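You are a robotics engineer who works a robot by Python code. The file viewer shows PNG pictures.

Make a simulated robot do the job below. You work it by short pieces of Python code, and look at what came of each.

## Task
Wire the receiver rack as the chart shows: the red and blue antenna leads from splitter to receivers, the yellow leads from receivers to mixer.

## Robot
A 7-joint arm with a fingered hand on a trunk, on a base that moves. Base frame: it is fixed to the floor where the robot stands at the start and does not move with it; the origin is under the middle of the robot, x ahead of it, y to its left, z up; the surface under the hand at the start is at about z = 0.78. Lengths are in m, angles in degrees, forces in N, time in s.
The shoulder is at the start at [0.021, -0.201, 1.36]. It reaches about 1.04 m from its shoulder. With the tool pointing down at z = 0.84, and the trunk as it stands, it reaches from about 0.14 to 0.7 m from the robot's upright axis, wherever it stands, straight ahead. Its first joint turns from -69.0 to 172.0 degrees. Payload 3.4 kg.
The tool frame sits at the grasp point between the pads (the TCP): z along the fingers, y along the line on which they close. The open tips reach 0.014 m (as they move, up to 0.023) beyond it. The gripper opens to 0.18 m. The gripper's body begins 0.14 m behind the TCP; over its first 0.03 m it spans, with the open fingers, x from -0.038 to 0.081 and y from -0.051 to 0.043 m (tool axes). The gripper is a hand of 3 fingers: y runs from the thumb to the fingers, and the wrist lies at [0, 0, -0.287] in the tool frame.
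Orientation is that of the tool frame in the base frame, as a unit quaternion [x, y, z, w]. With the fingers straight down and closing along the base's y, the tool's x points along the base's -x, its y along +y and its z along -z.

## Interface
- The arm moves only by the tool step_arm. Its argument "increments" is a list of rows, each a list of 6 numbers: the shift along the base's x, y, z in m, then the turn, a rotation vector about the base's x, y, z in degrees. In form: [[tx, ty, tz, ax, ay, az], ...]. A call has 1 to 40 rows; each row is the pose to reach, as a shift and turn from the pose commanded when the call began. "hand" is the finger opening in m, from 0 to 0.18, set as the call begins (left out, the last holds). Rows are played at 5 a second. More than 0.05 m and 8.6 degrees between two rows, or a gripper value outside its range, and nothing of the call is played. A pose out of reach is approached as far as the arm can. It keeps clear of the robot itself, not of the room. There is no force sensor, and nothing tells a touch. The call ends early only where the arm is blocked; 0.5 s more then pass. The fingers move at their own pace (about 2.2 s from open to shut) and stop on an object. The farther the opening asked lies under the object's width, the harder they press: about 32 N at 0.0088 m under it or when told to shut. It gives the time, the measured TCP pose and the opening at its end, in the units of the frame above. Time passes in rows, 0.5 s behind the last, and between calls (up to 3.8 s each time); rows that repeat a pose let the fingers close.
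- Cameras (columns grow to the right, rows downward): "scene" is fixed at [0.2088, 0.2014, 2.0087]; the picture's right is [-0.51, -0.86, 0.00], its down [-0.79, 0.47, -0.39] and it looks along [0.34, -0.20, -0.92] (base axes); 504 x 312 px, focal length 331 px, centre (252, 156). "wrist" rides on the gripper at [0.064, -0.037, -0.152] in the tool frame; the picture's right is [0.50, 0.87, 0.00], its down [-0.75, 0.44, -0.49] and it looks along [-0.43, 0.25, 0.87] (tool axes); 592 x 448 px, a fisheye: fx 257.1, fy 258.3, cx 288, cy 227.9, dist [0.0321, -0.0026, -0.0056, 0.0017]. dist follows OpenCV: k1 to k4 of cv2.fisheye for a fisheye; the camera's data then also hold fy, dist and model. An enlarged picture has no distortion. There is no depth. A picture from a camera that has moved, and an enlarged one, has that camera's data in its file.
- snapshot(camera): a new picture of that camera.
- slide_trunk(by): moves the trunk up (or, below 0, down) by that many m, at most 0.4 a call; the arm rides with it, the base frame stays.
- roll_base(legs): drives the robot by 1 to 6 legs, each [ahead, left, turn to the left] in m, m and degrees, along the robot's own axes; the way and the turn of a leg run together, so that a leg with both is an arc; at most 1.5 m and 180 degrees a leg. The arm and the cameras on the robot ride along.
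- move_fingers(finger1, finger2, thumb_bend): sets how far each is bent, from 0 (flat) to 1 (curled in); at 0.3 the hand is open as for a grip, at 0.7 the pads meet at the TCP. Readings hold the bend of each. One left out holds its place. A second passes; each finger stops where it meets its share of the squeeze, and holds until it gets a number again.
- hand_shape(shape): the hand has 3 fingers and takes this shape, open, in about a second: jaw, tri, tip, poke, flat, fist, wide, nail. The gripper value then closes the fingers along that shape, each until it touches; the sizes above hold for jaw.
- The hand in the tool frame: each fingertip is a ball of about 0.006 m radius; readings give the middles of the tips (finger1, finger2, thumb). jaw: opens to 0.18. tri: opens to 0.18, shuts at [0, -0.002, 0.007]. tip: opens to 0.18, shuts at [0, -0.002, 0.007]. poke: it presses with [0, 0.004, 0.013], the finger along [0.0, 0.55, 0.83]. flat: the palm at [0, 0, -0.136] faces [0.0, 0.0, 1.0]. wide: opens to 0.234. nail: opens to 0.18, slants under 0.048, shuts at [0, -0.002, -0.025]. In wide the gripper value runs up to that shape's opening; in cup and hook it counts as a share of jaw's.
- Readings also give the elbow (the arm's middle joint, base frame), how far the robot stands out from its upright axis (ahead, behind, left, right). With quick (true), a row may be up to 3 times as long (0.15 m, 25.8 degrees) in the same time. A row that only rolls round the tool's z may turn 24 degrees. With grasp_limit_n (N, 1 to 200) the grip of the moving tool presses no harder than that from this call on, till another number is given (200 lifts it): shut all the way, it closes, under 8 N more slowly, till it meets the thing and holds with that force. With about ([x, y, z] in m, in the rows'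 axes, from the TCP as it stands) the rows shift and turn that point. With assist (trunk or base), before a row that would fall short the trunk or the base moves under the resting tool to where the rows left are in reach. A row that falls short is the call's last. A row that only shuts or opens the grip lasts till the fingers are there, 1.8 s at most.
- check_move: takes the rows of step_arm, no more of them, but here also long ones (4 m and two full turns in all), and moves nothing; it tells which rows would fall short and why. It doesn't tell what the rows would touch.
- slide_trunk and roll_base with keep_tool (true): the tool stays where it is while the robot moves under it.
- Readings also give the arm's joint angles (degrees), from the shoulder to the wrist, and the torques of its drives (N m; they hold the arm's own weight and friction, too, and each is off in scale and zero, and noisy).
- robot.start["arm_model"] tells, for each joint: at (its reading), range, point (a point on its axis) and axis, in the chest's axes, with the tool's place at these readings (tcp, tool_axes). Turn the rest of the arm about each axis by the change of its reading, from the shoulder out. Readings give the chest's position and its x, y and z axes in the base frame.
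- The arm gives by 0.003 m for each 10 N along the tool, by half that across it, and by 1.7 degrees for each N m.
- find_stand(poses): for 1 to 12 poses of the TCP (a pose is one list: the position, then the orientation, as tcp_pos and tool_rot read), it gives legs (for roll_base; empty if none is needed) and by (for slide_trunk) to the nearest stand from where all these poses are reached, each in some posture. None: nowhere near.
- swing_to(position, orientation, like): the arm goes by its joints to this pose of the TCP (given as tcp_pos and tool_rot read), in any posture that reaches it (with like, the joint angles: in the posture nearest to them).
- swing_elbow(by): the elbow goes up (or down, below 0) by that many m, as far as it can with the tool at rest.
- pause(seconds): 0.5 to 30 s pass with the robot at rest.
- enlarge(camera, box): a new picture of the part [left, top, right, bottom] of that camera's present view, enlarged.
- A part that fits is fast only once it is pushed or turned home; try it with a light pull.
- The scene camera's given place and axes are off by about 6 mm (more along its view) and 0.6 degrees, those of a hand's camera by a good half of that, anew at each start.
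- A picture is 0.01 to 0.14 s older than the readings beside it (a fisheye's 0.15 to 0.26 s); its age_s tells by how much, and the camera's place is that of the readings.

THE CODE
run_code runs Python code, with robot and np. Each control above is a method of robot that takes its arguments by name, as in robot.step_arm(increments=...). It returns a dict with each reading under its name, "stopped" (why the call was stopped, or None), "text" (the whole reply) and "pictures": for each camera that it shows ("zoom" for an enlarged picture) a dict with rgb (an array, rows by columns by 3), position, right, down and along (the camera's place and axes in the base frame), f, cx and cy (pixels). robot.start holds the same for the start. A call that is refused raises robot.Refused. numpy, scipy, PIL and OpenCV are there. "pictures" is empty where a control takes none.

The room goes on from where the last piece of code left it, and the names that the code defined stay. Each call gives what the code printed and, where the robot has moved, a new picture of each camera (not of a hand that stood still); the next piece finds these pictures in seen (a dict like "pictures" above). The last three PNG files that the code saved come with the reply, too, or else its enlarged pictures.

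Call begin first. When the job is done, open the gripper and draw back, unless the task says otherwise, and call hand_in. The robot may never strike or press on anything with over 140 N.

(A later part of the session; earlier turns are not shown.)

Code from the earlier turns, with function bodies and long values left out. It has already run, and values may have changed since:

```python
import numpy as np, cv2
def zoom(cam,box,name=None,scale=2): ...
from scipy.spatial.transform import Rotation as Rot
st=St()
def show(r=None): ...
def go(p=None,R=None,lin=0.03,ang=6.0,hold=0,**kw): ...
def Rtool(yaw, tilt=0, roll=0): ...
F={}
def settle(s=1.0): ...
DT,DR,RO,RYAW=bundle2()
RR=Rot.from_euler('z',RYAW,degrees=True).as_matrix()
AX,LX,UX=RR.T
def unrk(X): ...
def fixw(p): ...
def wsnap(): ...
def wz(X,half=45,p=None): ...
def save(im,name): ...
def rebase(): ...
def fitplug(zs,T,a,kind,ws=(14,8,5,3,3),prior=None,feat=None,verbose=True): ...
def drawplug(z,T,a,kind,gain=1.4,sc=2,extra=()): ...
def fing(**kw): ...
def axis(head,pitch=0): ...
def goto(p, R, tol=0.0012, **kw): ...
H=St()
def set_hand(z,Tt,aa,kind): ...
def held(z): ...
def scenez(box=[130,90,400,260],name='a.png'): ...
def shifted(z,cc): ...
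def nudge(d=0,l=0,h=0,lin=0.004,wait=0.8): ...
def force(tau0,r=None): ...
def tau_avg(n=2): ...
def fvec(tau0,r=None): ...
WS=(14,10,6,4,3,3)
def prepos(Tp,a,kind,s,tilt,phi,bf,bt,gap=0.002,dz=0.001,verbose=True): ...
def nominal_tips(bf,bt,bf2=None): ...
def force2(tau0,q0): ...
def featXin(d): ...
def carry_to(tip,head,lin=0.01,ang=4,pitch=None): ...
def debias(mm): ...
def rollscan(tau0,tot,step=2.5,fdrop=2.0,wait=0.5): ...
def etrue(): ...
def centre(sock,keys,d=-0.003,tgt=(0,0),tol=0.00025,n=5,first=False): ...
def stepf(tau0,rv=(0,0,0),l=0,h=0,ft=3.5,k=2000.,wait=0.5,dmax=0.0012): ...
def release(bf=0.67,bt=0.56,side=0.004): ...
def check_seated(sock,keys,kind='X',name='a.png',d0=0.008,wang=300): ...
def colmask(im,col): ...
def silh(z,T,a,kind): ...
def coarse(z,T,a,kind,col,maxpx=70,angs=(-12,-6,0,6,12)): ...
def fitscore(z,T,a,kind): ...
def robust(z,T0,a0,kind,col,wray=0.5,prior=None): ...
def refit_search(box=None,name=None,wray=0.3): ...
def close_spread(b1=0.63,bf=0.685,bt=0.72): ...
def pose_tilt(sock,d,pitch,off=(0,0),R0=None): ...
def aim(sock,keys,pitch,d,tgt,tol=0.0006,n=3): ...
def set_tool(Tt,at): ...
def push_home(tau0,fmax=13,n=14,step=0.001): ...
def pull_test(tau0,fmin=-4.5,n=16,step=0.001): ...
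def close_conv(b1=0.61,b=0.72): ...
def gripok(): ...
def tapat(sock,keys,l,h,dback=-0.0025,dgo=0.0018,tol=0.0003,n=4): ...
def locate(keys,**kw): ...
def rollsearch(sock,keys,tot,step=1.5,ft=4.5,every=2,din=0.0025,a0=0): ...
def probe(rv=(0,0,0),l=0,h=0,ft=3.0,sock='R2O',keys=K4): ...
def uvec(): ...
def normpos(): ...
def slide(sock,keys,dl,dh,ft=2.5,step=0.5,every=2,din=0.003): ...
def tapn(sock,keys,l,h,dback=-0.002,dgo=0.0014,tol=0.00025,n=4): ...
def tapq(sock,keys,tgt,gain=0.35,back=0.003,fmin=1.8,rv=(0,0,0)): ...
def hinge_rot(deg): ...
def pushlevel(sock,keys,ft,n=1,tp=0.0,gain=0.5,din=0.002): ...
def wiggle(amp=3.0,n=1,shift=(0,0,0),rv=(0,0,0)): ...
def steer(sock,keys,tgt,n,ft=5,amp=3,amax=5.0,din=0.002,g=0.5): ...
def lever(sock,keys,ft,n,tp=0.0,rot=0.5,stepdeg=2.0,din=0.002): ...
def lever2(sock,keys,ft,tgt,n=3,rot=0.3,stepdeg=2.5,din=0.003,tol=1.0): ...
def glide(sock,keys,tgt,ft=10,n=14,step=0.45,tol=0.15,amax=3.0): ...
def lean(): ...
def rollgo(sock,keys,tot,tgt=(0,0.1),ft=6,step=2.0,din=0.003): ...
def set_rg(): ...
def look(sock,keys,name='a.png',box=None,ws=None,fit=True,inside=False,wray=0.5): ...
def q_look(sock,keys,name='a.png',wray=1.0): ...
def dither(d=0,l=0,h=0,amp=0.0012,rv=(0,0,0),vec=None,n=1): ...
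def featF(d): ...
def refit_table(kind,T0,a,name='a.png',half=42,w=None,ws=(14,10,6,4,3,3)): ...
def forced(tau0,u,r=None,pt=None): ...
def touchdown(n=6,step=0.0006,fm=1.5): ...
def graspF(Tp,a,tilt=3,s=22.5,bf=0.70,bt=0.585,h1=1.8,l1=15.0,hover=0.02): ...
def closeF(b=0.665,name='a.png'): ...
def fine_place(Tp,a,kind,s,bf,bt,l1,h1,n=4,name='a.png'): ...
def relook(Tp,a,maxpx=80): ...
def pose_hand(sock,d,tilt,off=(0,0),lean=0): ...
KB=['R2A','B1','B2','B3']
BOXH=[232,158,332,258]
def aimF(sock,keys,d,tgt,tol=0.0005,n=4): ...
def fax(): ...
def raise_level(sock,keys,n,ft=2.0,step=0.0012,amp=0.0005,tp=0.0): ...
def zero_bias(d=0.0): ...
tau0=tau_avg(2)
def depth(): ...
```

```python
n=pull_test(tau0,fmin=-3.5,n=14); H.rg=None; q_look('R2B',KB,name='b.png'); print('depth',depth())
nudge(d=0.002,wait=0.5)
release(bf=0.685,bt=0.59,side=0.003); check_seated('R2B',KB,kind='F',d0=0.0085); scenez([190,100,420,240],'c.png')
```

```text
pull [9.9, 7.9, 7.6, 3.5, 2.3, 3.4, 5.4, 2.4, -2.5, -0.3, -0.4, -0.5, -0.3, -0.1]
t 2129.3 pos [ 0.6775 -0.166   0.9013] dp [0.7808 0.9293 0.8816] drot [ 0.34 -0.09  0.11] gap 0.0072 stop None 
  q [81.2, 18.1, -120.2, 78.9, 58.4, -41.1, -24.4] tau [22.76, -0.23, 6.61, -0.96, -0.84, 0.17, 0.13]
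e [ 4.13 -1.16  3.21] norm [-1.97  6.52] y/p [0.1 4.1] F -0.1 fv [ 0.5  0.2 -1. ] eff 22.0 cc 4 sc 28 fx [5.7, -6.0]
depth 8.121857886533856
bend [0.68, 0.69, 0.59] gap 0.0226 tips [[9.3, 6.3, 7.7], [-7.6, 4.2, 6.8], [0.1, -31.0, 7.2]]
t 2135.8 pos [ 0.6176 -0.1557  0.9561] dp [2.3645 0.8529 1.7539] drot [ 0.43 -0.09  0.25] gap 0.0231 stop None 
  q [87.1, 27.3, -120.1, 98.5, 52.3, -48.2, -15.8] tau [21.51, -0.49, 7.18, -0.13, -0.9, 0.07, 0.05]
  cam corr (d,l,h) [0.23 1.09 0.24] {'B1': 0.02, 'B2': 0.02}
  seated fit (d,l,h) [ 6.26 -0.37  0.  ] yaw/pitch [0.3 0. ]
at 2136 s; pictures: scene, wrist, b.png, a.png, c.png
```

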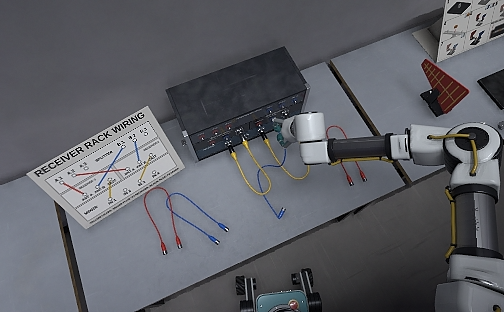

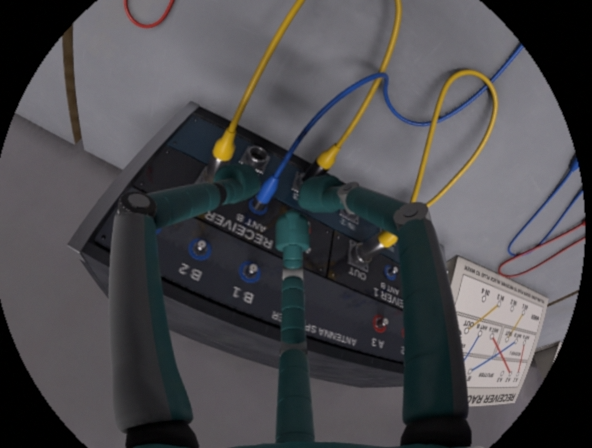

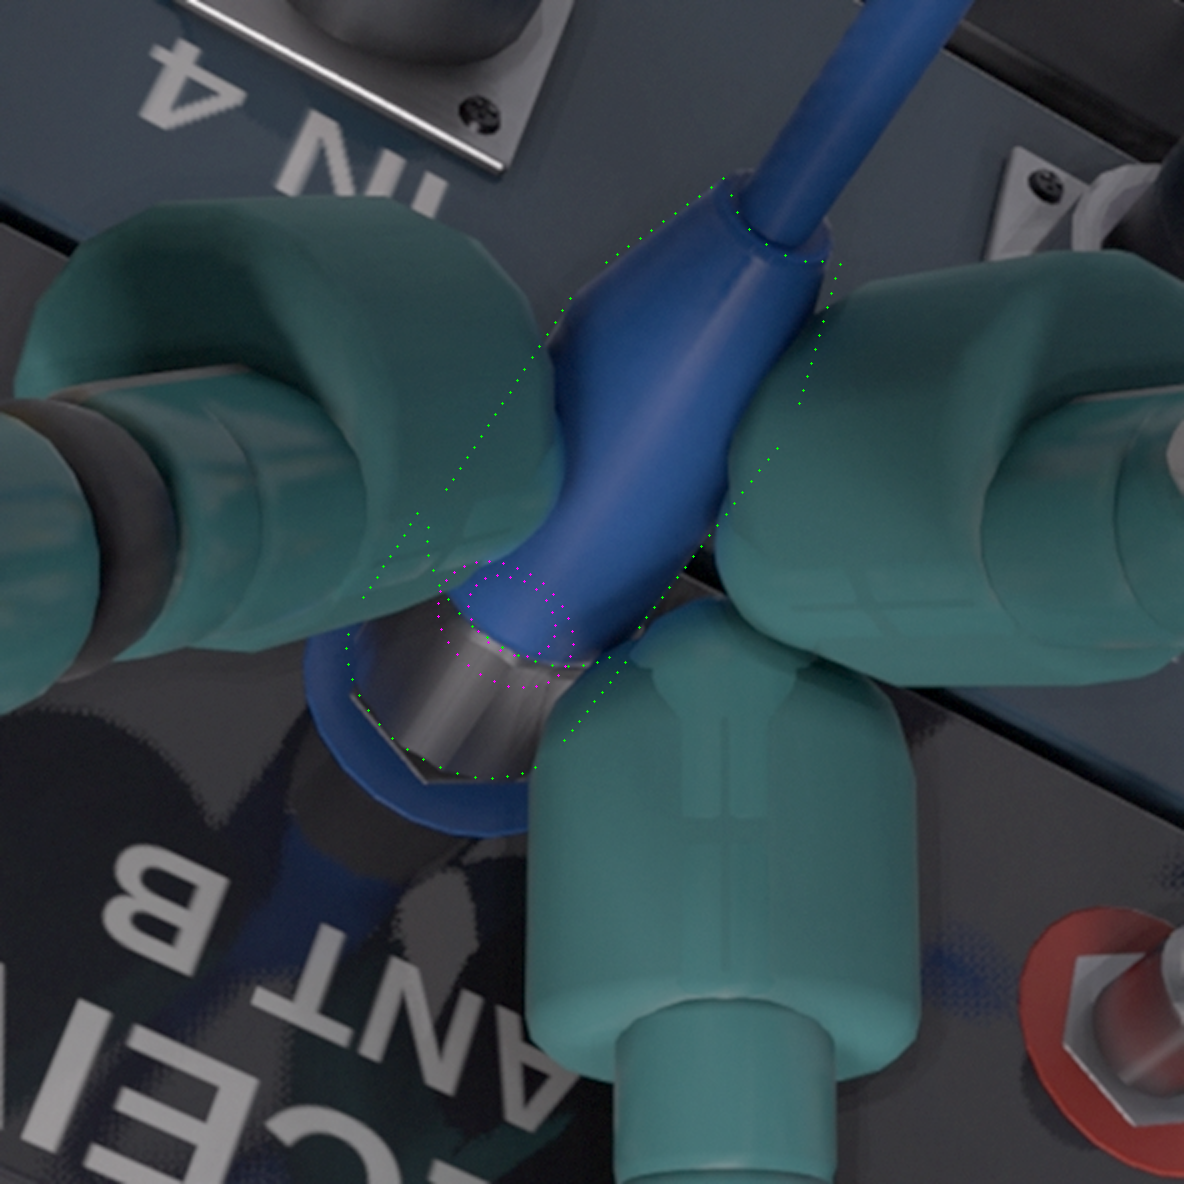

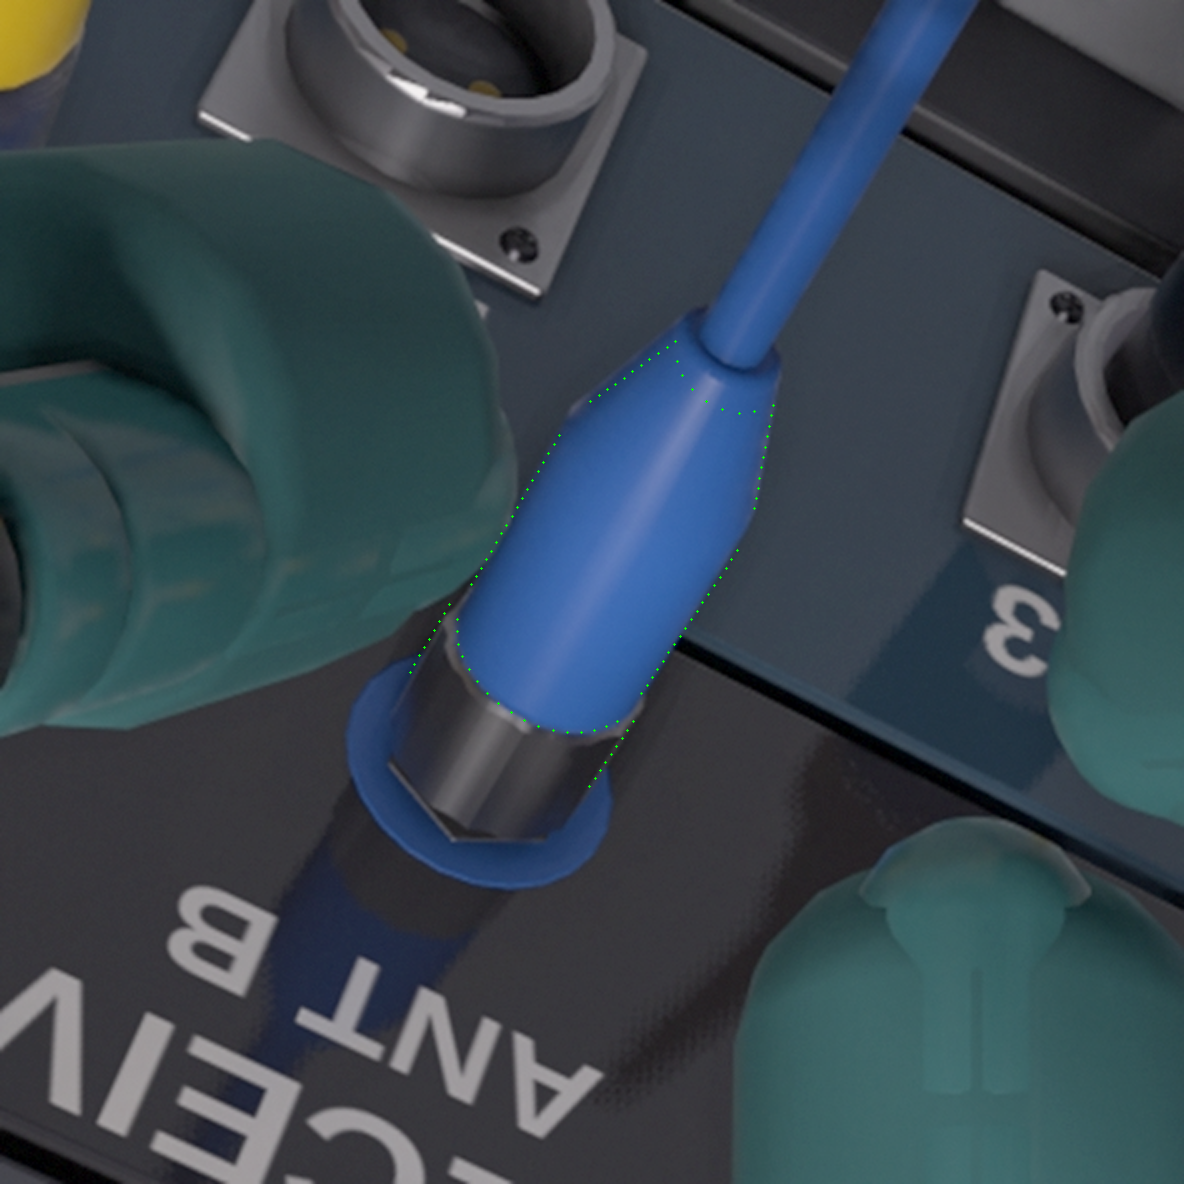

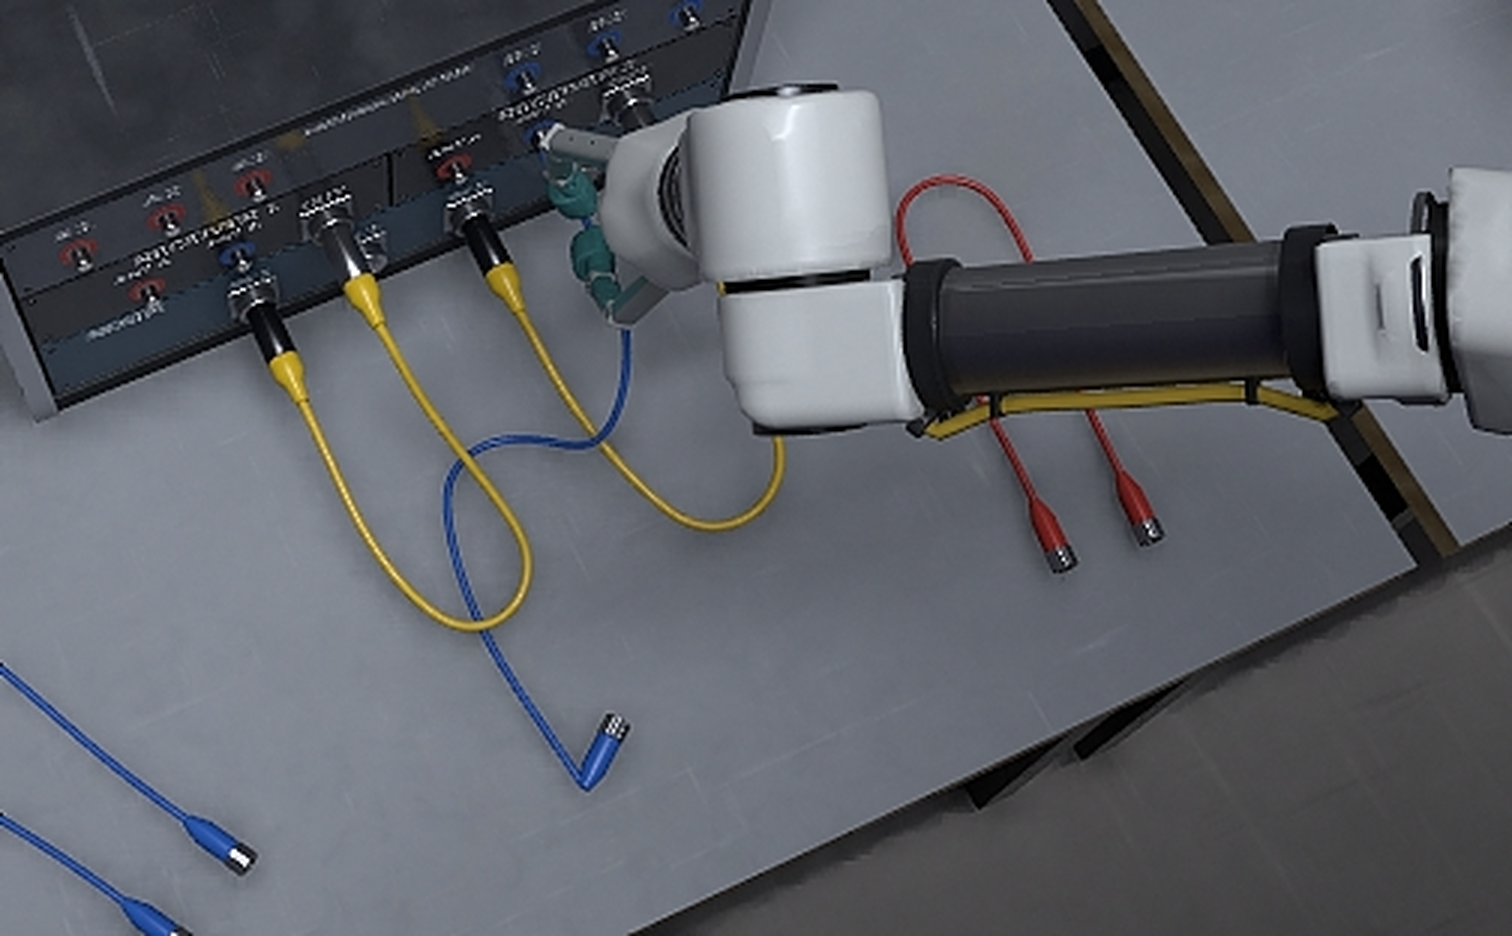

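```python
def views(sock,keys,poses,kind='F',d0=0.008,name='a.png',half=36):
    zs=[]; L=0.022 if kind=='F' else 0.036
    for p,R in poses:
        goto(p,R); cc=locate(keys); zs.append(shifted(wz(F[sock]+AX*(d0-L),half if kind=='F' else 55),cc))
    T0=F[sock]+AX*d0
    Tt,aa=fitplug(zs,T0,AX,kind,ws=(30,20)+WS,verbose=False,prior=lambda T,a:list((RR.T@(T-T0))[1:]*1000*0.5))
    print(sock,'fit (d,l,h)',((unrk(Tt)-unrk(F[sock]))*1000).round(2),'yaw/pitch',np.degrees((RR.T@aa)[1:]).round(1),[round(fitscore(z,Tt,aa,kind)) for z in zs])
    if name: save(np.hstack([cv2.resize(drawplug(z,Tt,aa,kind),(640,640),interpolation=cv2.INTER_AREA) for z in zs]),name)
    return Tt,aa
fing(finger1=0.56,finger2=0.56,thumb_bend=0.52)
S=F['R2B']
KA=['B1','B2','R2A','B3','A3']
Tt,aa=views('R2B',KA,[(S-AX*0.085+UX*0.07,Rtool(RYAW,25)),(S-AX*0.075+UX*0.085+LX*0.0,Rtool(RYAW,3)),(S-AX*0.075+UX*0.06+LX*0.03,Rtool(RYAW-35,35))])
```

```text
bend [0.56, 0.56, 0.52] gap 0.0579 tips [[32.8, 19.2, 8.0], [-31.8, 19.0, 7.2], [0.3, -46.3, 6.9]]
  cam corr (d,l,h) [1.31 0.04 1.19] {'B2': 0.02, 'B3': 0.01}
R2B fit (d,l,h) [8.34 0.06 0.62] yaw/pitch [0.7 7.8] [87, 80, 83]
at 2143 s; pictures: scene, wrist, a.png
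```

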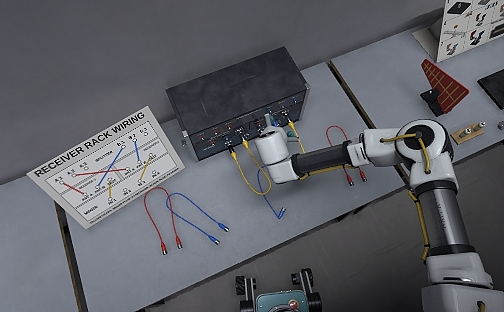

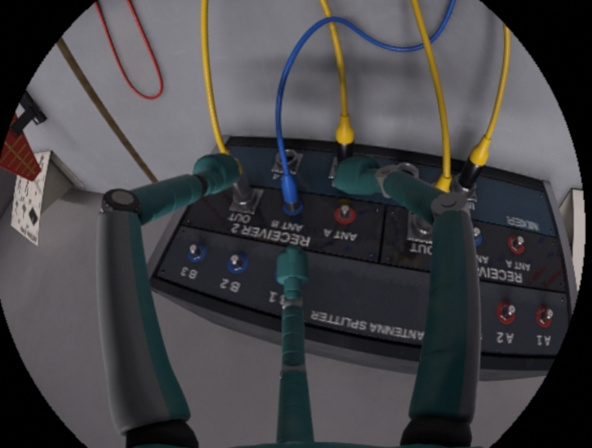

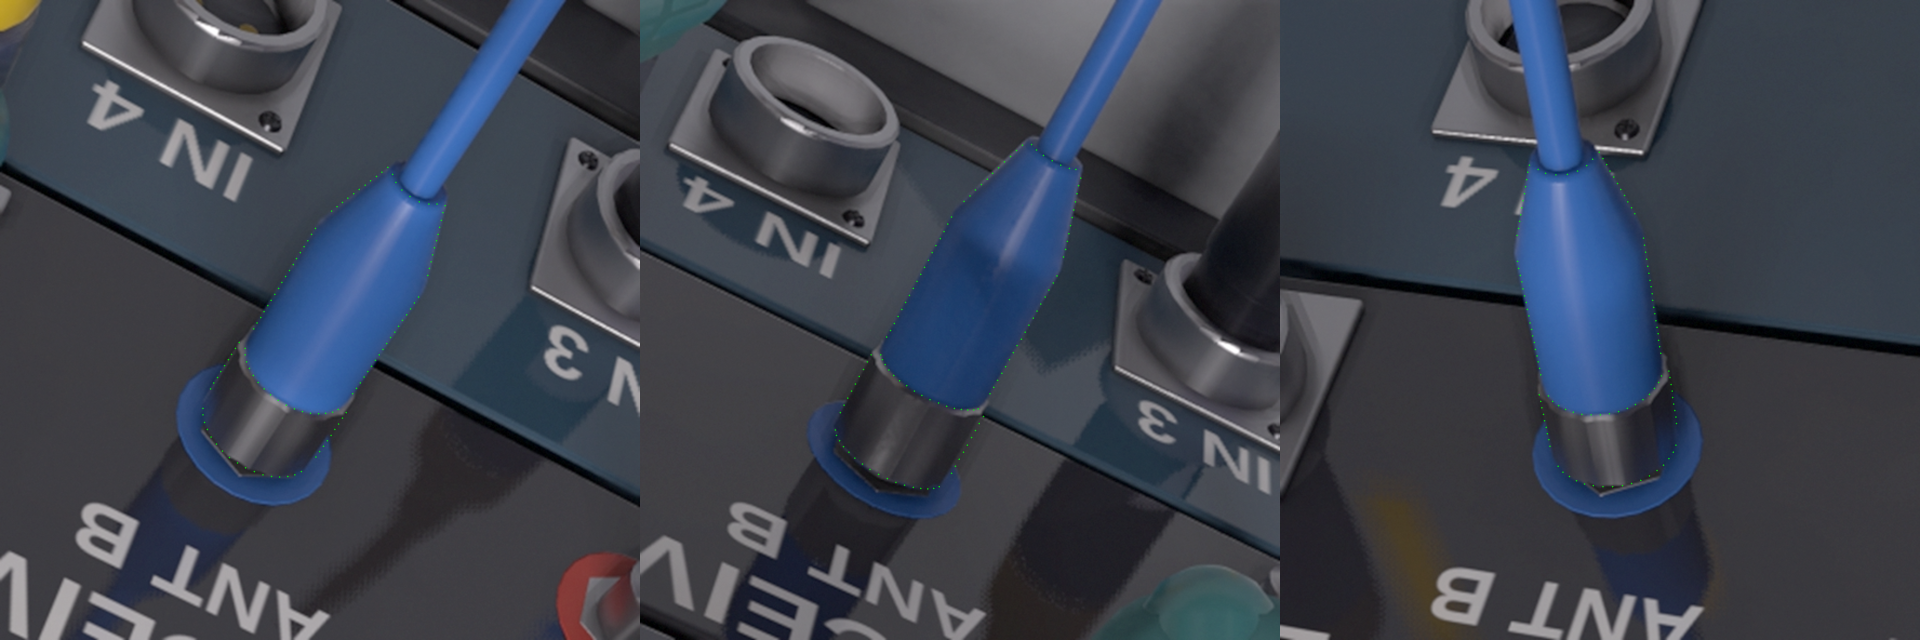

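```python
import time,inspect
w=wsnap(); save(w['rgb'] if isinstance(w,dict) else w,'a.png')
scenez([150,60,460,280],'c.png')
z=wz(F['R2B']-AX*0.014,50); save(z['rgb'],'b.png')
show(); print(st.r['joint angles'])
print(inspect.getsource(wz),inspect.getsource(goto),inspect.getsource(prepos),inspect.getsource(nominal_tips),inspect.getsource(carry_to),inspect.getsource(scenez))
```

```text
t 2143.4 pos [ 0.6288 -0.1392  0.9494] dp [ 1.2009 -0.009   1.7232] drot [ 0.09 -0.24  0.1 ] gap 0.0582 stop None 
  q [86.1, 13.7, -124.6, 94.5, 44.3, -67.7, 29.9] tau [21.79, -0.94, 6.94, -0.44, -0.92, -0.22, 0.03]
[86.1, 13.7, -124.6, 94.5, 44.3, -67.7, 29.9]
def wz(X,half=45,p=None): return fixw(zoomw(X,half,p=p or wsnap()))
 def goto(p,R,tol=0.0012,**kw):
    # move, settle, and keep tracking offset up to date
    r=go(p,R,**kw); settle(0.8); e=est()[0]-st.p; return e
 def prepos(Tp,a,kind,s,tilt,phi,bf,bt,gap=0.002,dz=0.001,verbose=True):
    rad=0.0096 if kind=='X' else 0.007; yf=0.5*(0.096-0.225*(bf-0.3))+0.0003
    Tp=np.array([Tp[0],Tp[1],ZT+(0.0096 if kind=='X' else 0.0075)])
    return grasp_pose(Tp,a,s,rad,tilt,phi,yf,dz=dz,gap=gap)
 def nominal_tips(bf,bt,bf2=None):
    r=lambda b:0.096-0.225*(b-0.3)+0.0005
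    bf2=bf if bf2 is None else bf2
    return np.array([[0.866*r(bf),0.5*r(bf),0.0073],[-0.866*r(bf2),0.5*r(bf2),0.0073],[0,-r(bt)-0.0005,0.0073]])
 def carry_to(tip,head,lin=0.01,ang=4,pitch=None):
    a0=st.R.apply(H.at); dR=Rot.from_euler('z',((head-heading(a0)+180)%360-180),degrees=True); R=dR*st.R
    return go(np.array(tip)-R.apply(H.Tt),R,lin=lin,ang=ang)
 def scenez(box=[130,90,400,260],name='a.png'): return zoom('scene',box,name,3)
at 2143 s; pictures: a.png, c.png, b.png
```

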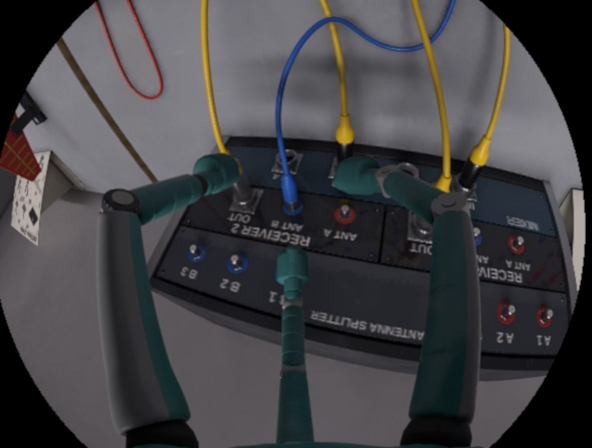

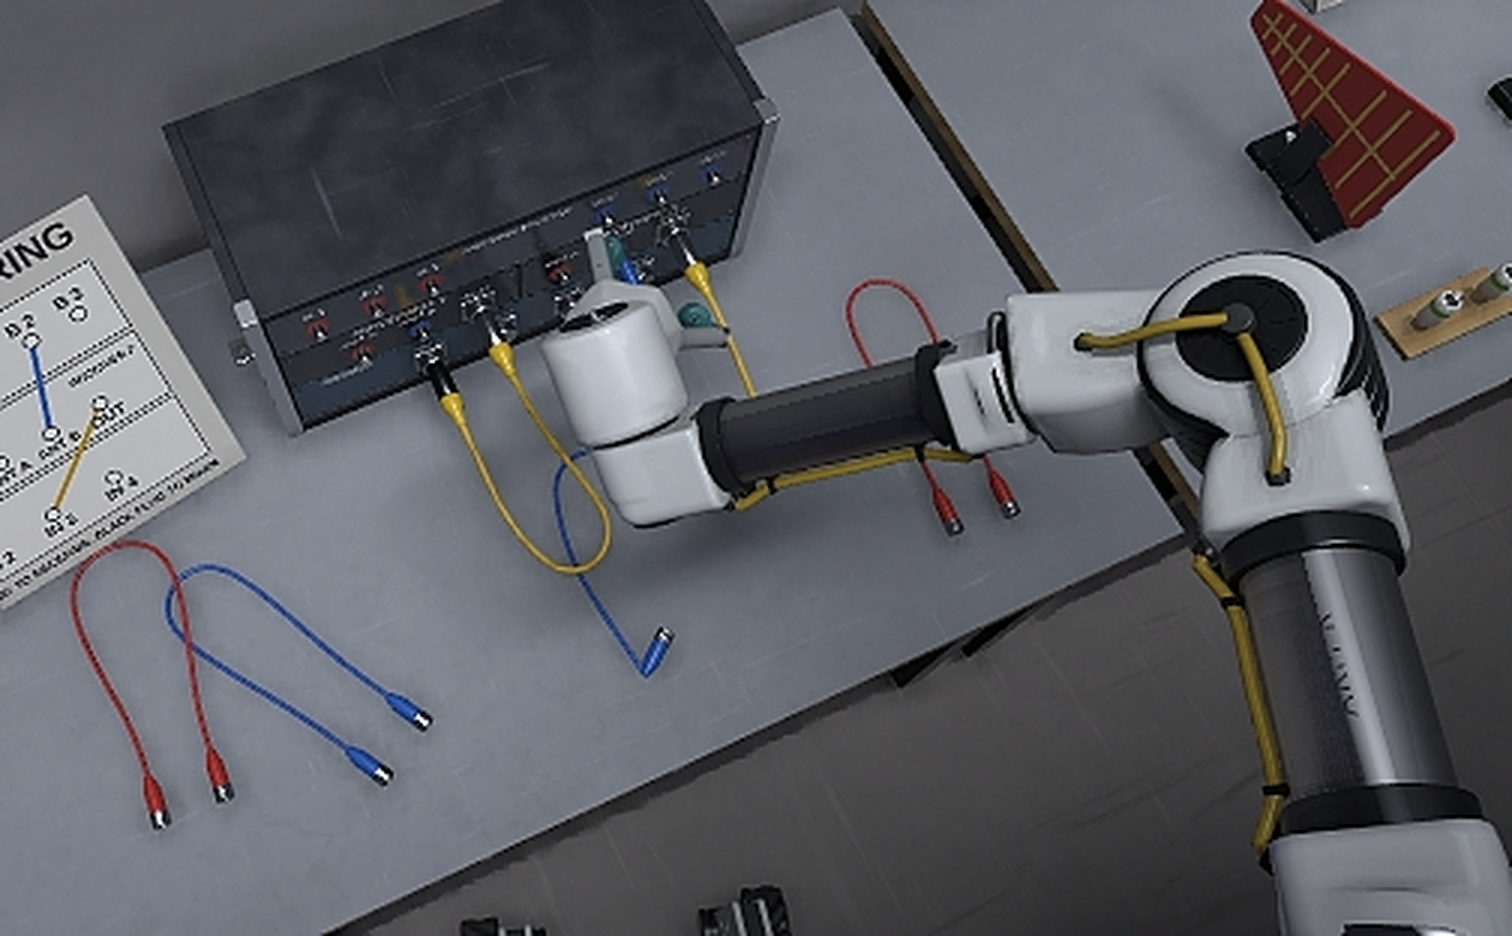

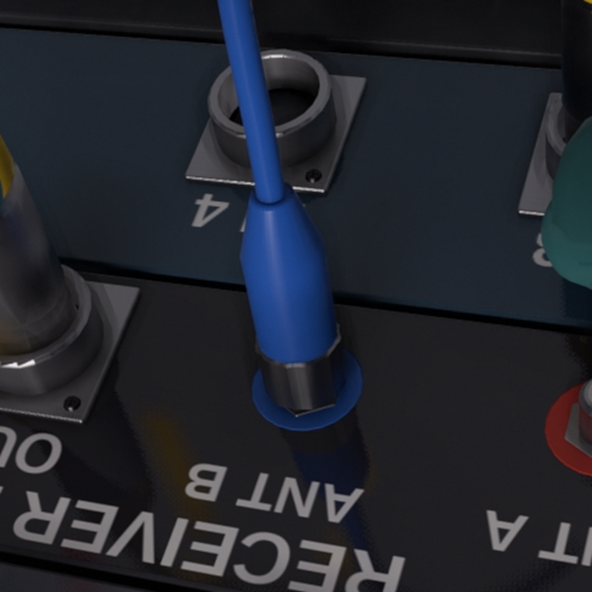

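```python
def inplace_pose(sock,pitch=0,tilt=26,s=0.023,zc=0.002,yc=-0.0115,d0=0.0084,lean=0):
    R=Rot.from_rotvec(-AX*np.radians(lean))*Rtool(RYAW,tilt); T=F[sock]+AX*d0; a=axis(RYAW,pitch); C=T-a*s
    return C-R.apply([0,yc,zc]),R,T,a
def inplace_look(sock,keys,T,a,name='a.png'):
    cc=locate(keys); z=shifted(fixw(zoom('wrist',BOXH)),cc); T0=F[sock]+AX*0.0084
    Tt,aa=fitplug([z],T,a,'F',ws=(30,20)+WS,verbose=False,prior=lambda T,a_:list((RR.T@(T-T0))*1000*[1,2,2])+[(a_[2]-a[2])*20])
    set_hand(z,Tt,aa,'F'); H.z=z
    C=H.Tt-H.at*H.Tt[0]/H.at[0]
    print('  e',((unrk(Tt)-unrk(F[sock]))*1000).round(2),'y/p',np.degrees((RR.T@aa)[1:]).round(1),'axis at tool x=0: y,z',(C[1:]*1000).round(1),'s %.1f'%(np.linalg.norm(H.Tt-C)*1000),'sc %.0f'%fitscore(z,Tt,aa,'F'))
    if name: save(drawplug(z,Tt,aa,'F'),name)
    return Tt,aa,C
p,R,T,a=inplace_pose('R2B',7.8)
tz=R.apply([0,0,1])
go(p-tz*0.05-AX*0.02,R,lin=0.012,ang=5)
fing(finger1=0.70,finger2=0.70,thumb_bend=0.585)
goto(p-tz*0.022,R,lin=0.008); rebase()
print(BOXH); BOXH=[232,150,332,250]
Tt,aa,C=inplace_look('R2B',KB,T,a)
```

```text
bend [0.7, 0.7, 0.58] gap 0.0225 tips [[7.3, 3.2, 8.6], [-5.8, 2.2, 6.3], [-0.3, -34.4, 8.4]]
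[232, 158, 332, 258]
  e [9.24 0.16 0.25] y/p [0.7 8.8] axis at tool x=0: y,z [-11.2  25.9] s 21.0 sc 60
at 2149 s; pictures: scene, wrist, a.png
```

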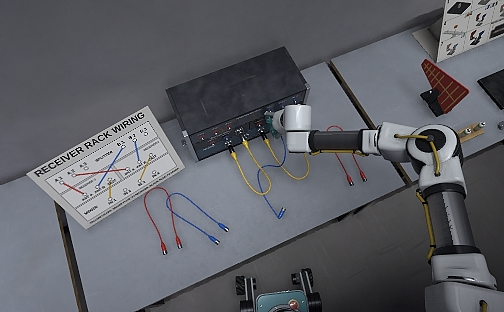

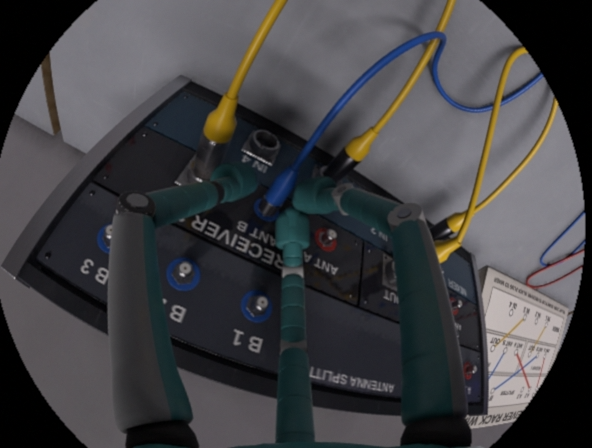

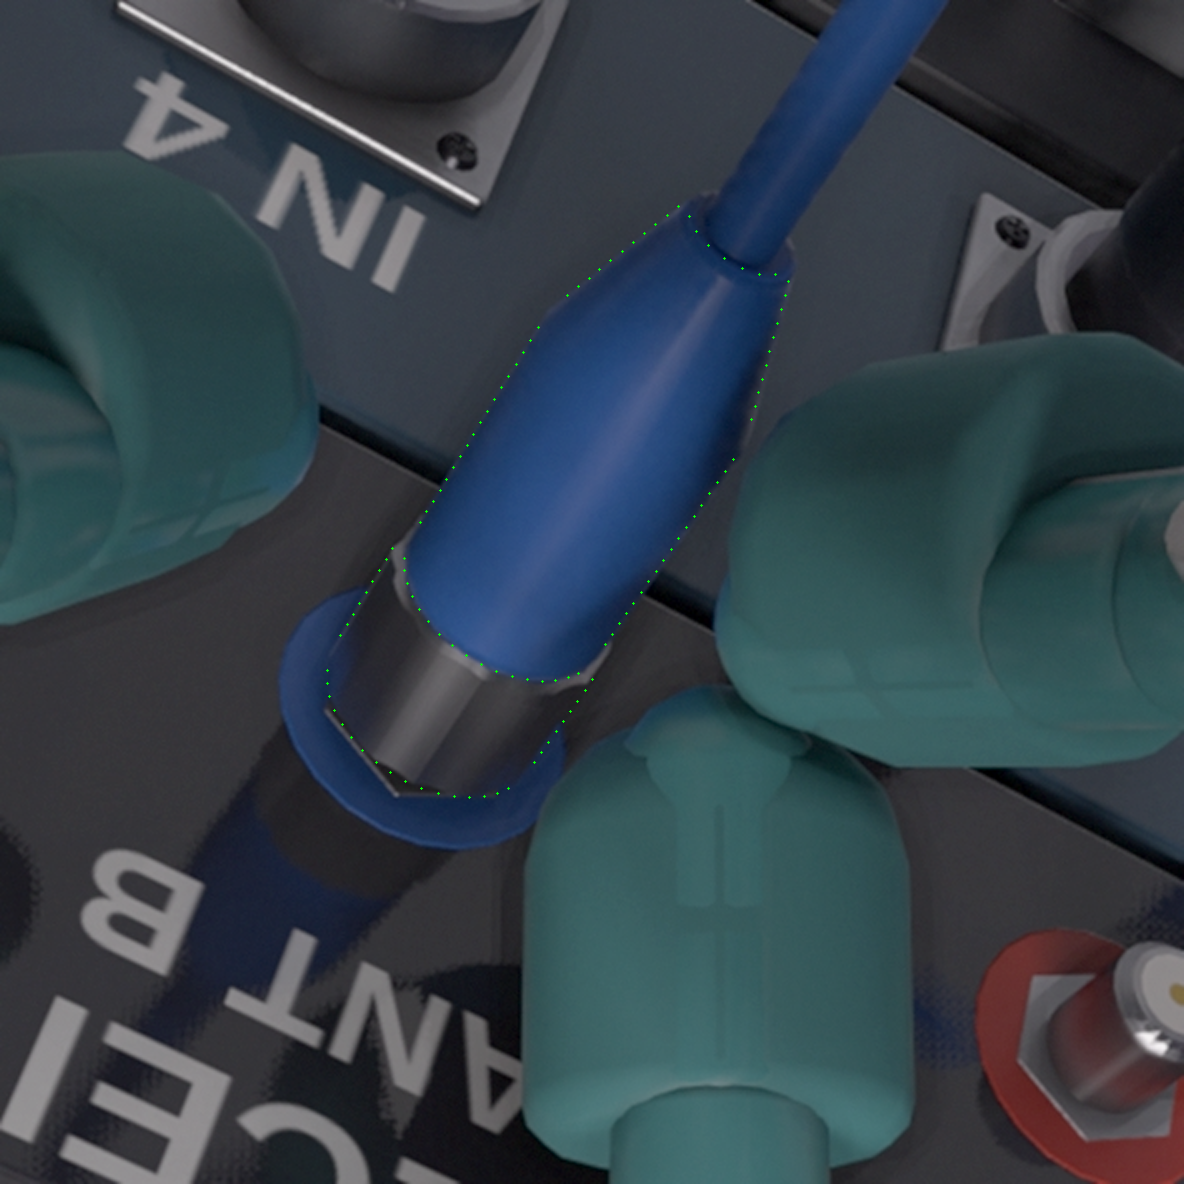

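```python
tz=st.R.apply([0,0,1]); ty=st.R.apply([0,1,0]); tx=st.R.apply([1,0,0])
go(st.p+ty*0.003+tx*0.001,lin=0.004); goto(st.p+tz*0.0225,st.R,lin=0.004)
Tt,aa,C=inplace_look('R2B',KB,Tt,aa); print(st.r['fingertips'],st.r['bend'])
```

```text
e [ 8.45 -0.01  0.71] y/p [0.4 8.2] axis at tool x=0: y,z [-14.5   2.8] s 22.6 sc 65
[[0.0073, 0.0032, 0.0086], [-0.0049, 0.0031, 0.0046], [-0.0003, -0.0344, 0.0084]] [0.7, 0.7, 0.58]
at 2152 s; pictures: scene, wrist, a.png
```

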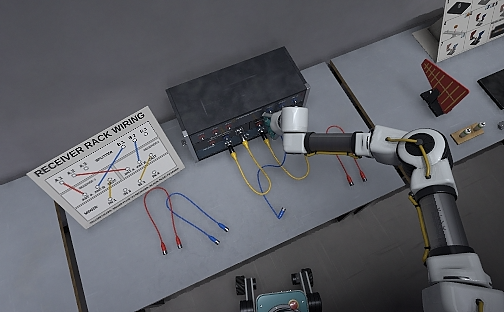

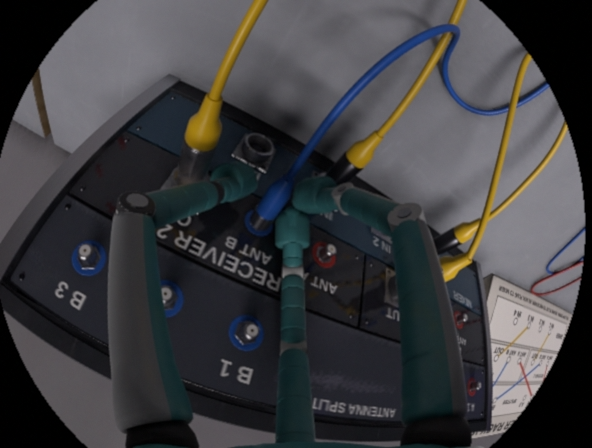

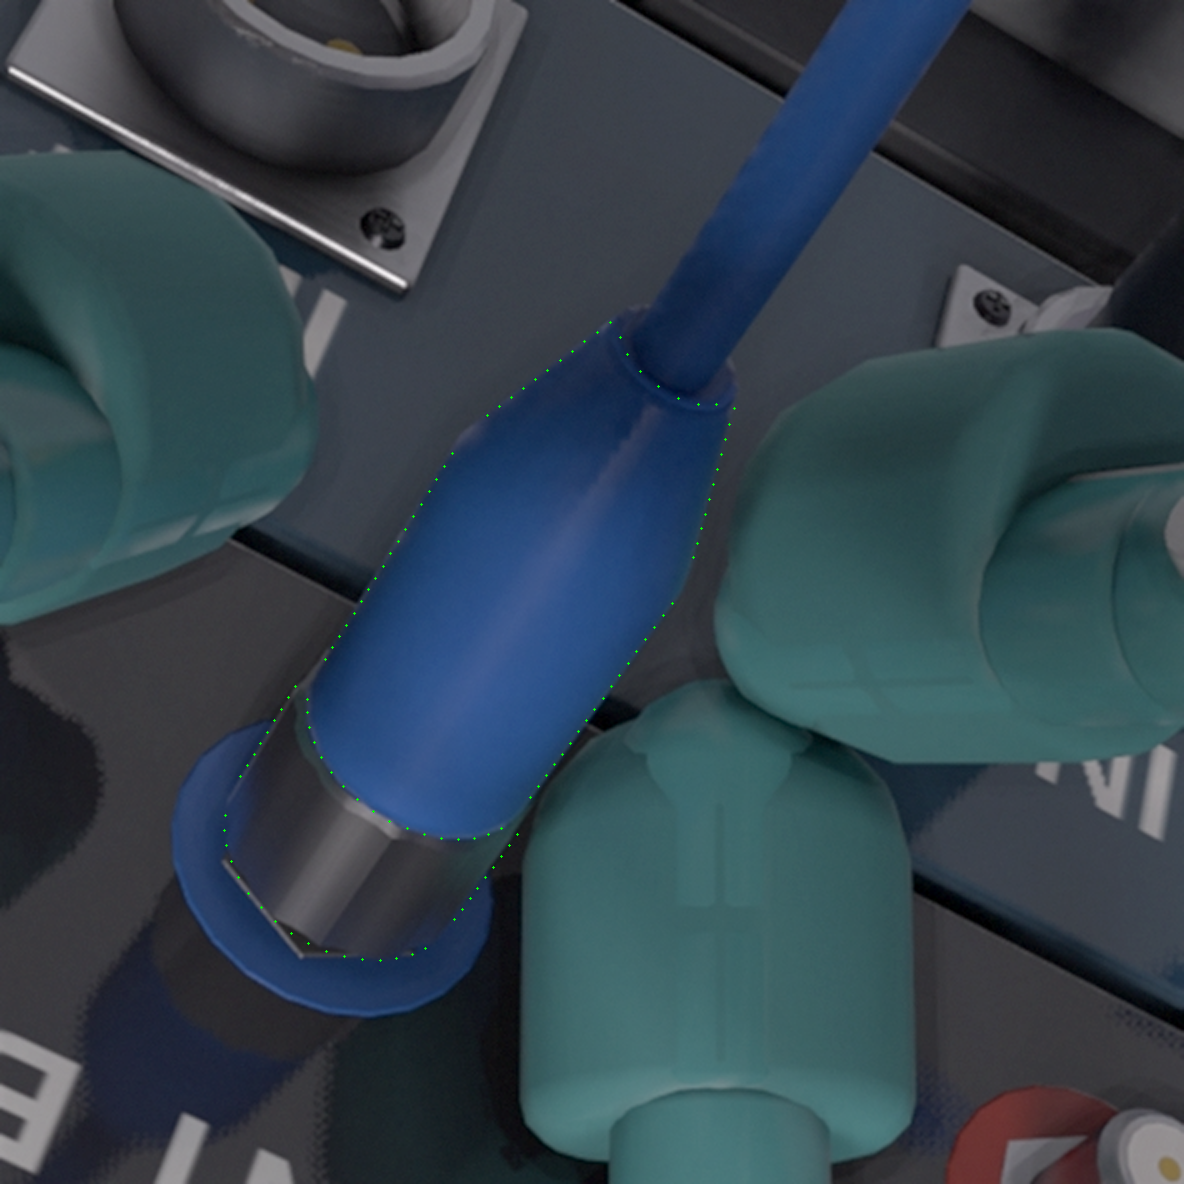

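```python
goto(st.p-ty*0.002,st.R,lin=0.002); tau0=tau_avg(3)
fing(thumb_bend=0.62); fing(thumb_bend=0.655); settle(0.5)
Tt,aa,C=inplace_look('R2B',KB,Tt,aa); print(fvec(tau0).round(1),force(tau0))
H.kind='F'; H.sg=0.0225; H.bias=0; set_rg(); e,al=q_look('R2B',KB)
```

```text
bend [0.7, 0.7, 0.62] gap 0.0149 tips [[6.2, 3.2, 7.6], [-6.1, 6.3, 7.0], [0.3, -25.9, 8.4]]
bend [0.7, 0.72, 0.63] gap 0.015 tips [[4.9, 3.1, 6.9], [-2.5, -8.0, 7.9], [0.0, -26.6, 9.3]]
  e [ 8.46 -0.49  0.13] y/p [-6.8 -0.7] axis at tool x=0: y,z [-4.  -1.7] s 24.2 sc 47
[-2.7  4.2  2.8] 2.126156662741978
e [ 8.46 -0.5   0.11] norm [-2.35  6.25] y/p [-6.8 -0.8] F 2.1 fv [-2.7  4.2  2.8] eff 26.8 cc 3 sc 49 fx [5.9, -3.6]
at 2159 s; pictures: scene, wrist, a.png
```

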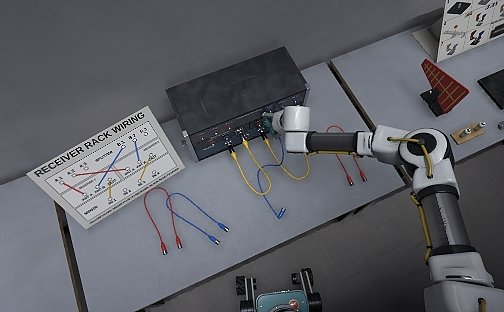

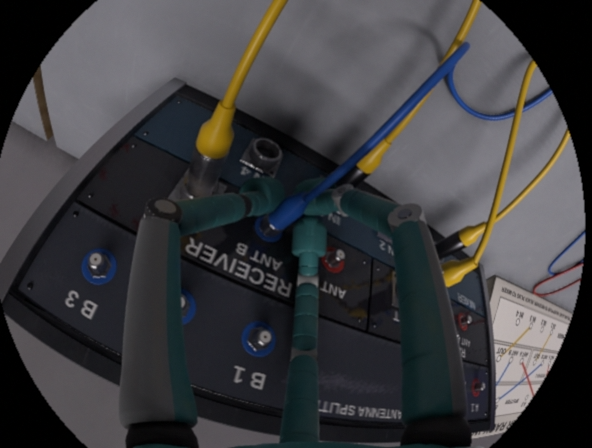

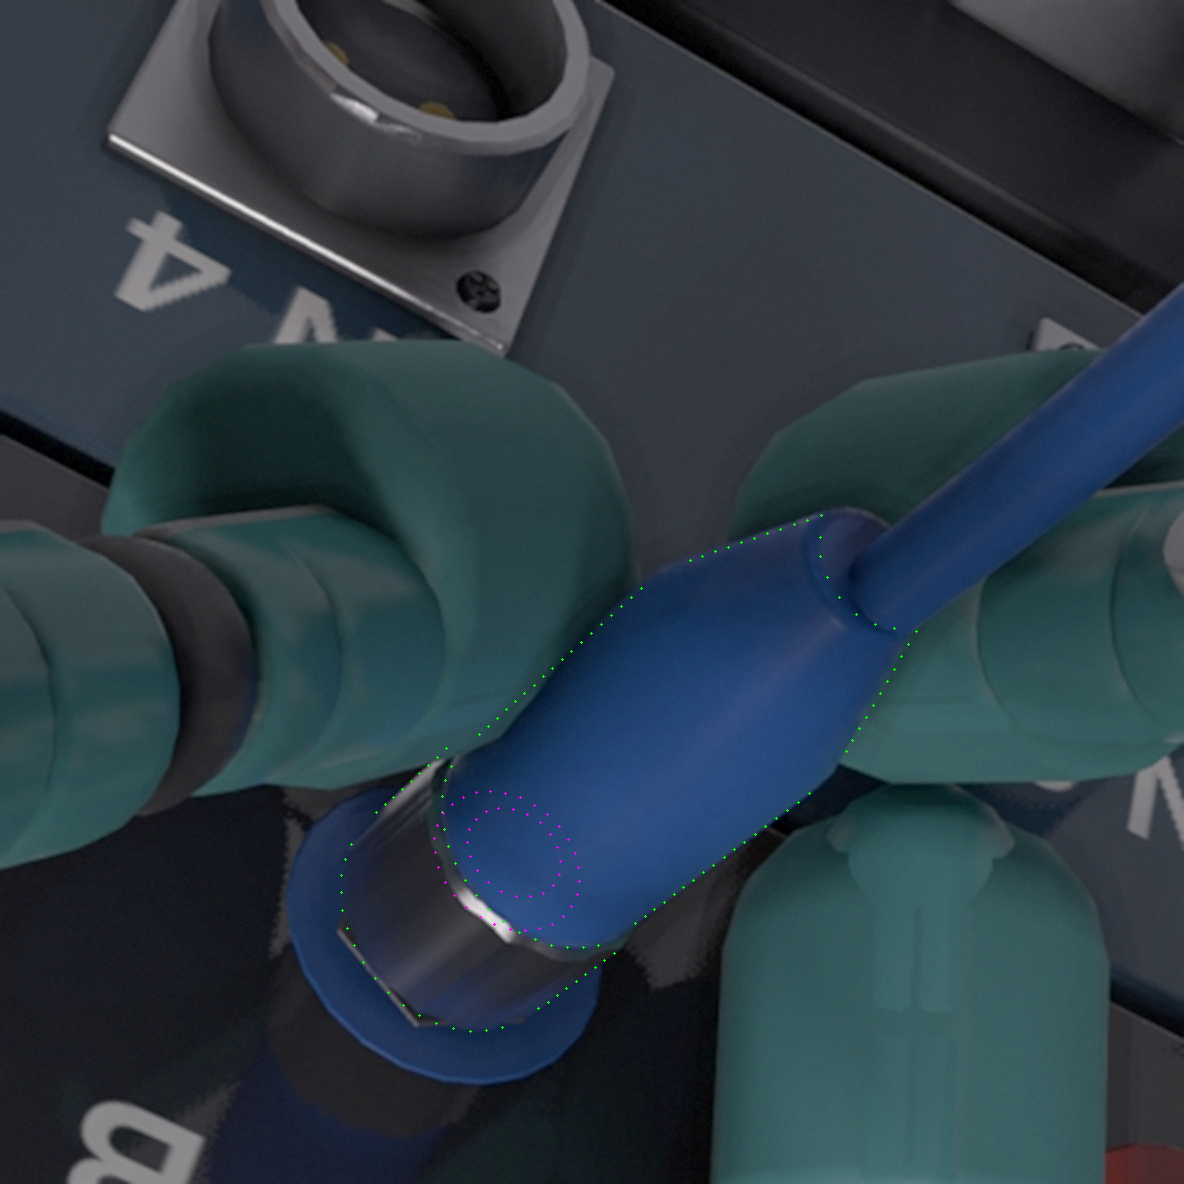

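```python
nudge(l=-0.003); e,al=q_look('R2B',KB); print(st.r['bend'],st.r['fingertips'])
for i in range(5):
    nudge(d=-0.0008,wait=0.5); e,al=q_look('R2B',KB)
    if fax()<-4 or e[0]<0.0072: break
```

```text
e [ 7.24 -4.89  1.24] norm [-6.53  6.48] y/p [-2.2  0.9] F -1.5 fv [-2.2  0.   0.8] eff 25.3 cc 3 sc 32 fx [6.4, -4.9]
[0.7, 0.71, 0.65] [[0.0064, 0.0028, 0.0064], [-0.0049, -0.0012, 0.0084], [-0.0007, -0.02, 0.0079]]
e [9.25 0.32 0.54] norm [-1.3   7.32] y/p [-0.2  1.4] F -1.1 fv [-1.6 -1.   1.4] eff 24.9 cc 3 sc 43 fx [6.3, -6.4]
e [ 7.56 -0.32  0.6 ] norm [-1.84  6.09] y/p [-0.2  0.9] F 0.3 fv [-3.4  3.3  2. ] eff 25.4 cc 0 sc 34 fx [5.6, -6.5]
e [ 6.57 -0.78  1.4 ] norm [-2.01  6.12] y/p [-6.3 -1.2] F -2.5 fv [-4.6  0.8  1.8] eff 27.3 cc 3 sc 38 fx [4.8, -6.1]
at 2167 s; pictures: scene, wrist, a.png
```

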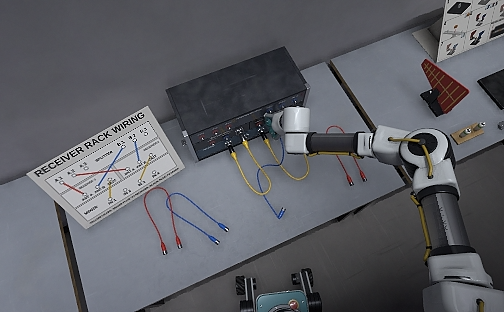

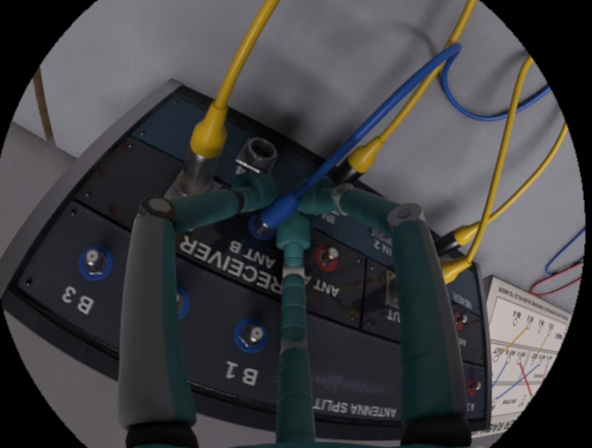

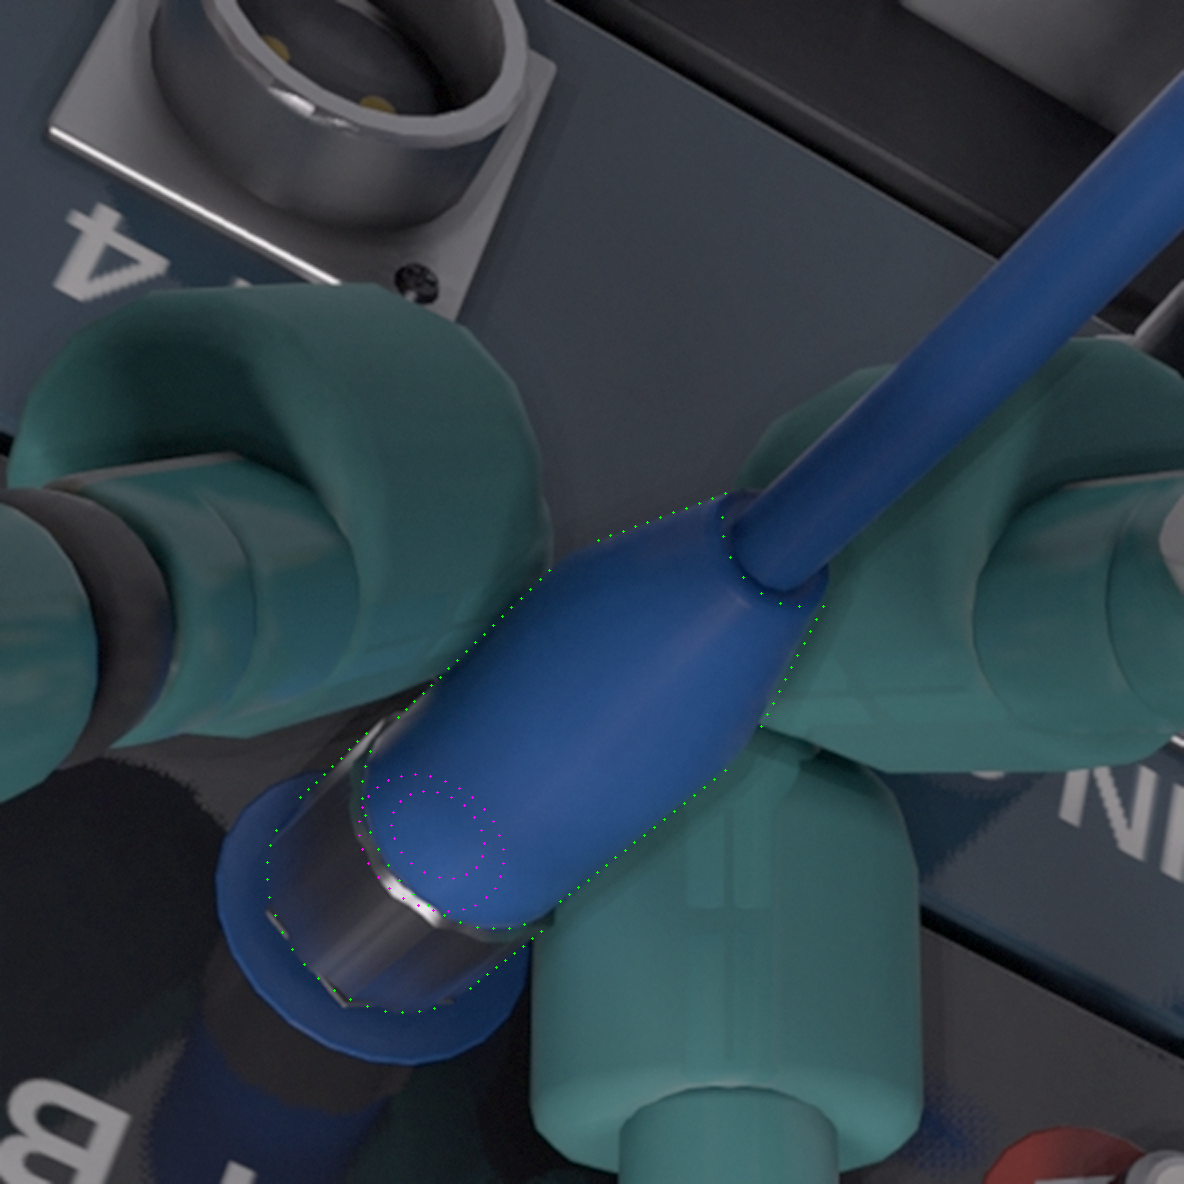

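```python
print('depth',depth())
H.rg=None; fing(finger1=0.66,finger2=0.66,thumb_bend=0.575)
tz=st.R.apply([0,0,1])
go(st.p-tz*0.03-AX*0.004,lin=0.008); go(st.p-tz*0.02-AX*0.02,lin=0.015); fing(finger1=0.56,finger2=0.56,thumb_bend=0.52)
Tt,aa=views('R2B',KB,[(F['R2B']-AX*0.085+UX*0.07,Rtool(RYAW,25)),(F['R2B']-AX*0.075+UX*0.06+LX*0.03,Rtool(RYAW-35,35))])
```

```text
depth 8.52350614809786
bend [0.66, 0.64, 0.57] gap 0.0296 tips [[12.6, 8.3, 6.5], [-15.8, 8.2, 10.2], [-0.2, -34.9, 7.5]]
bend [0.56, 0.56, 0.53] gap 0.0577 tips [[32.2, 18.7, 6.8], [-32.4, 19.0, 7.3], [0.1, -45.1, 8.0]]
R2B fit (d,l,h) [ 8.53 -0.32  0.31] yaw/pitch [-6.  -0.2] [87, 82]
at 2177 s; pictures: scene, wrist, a.png
```

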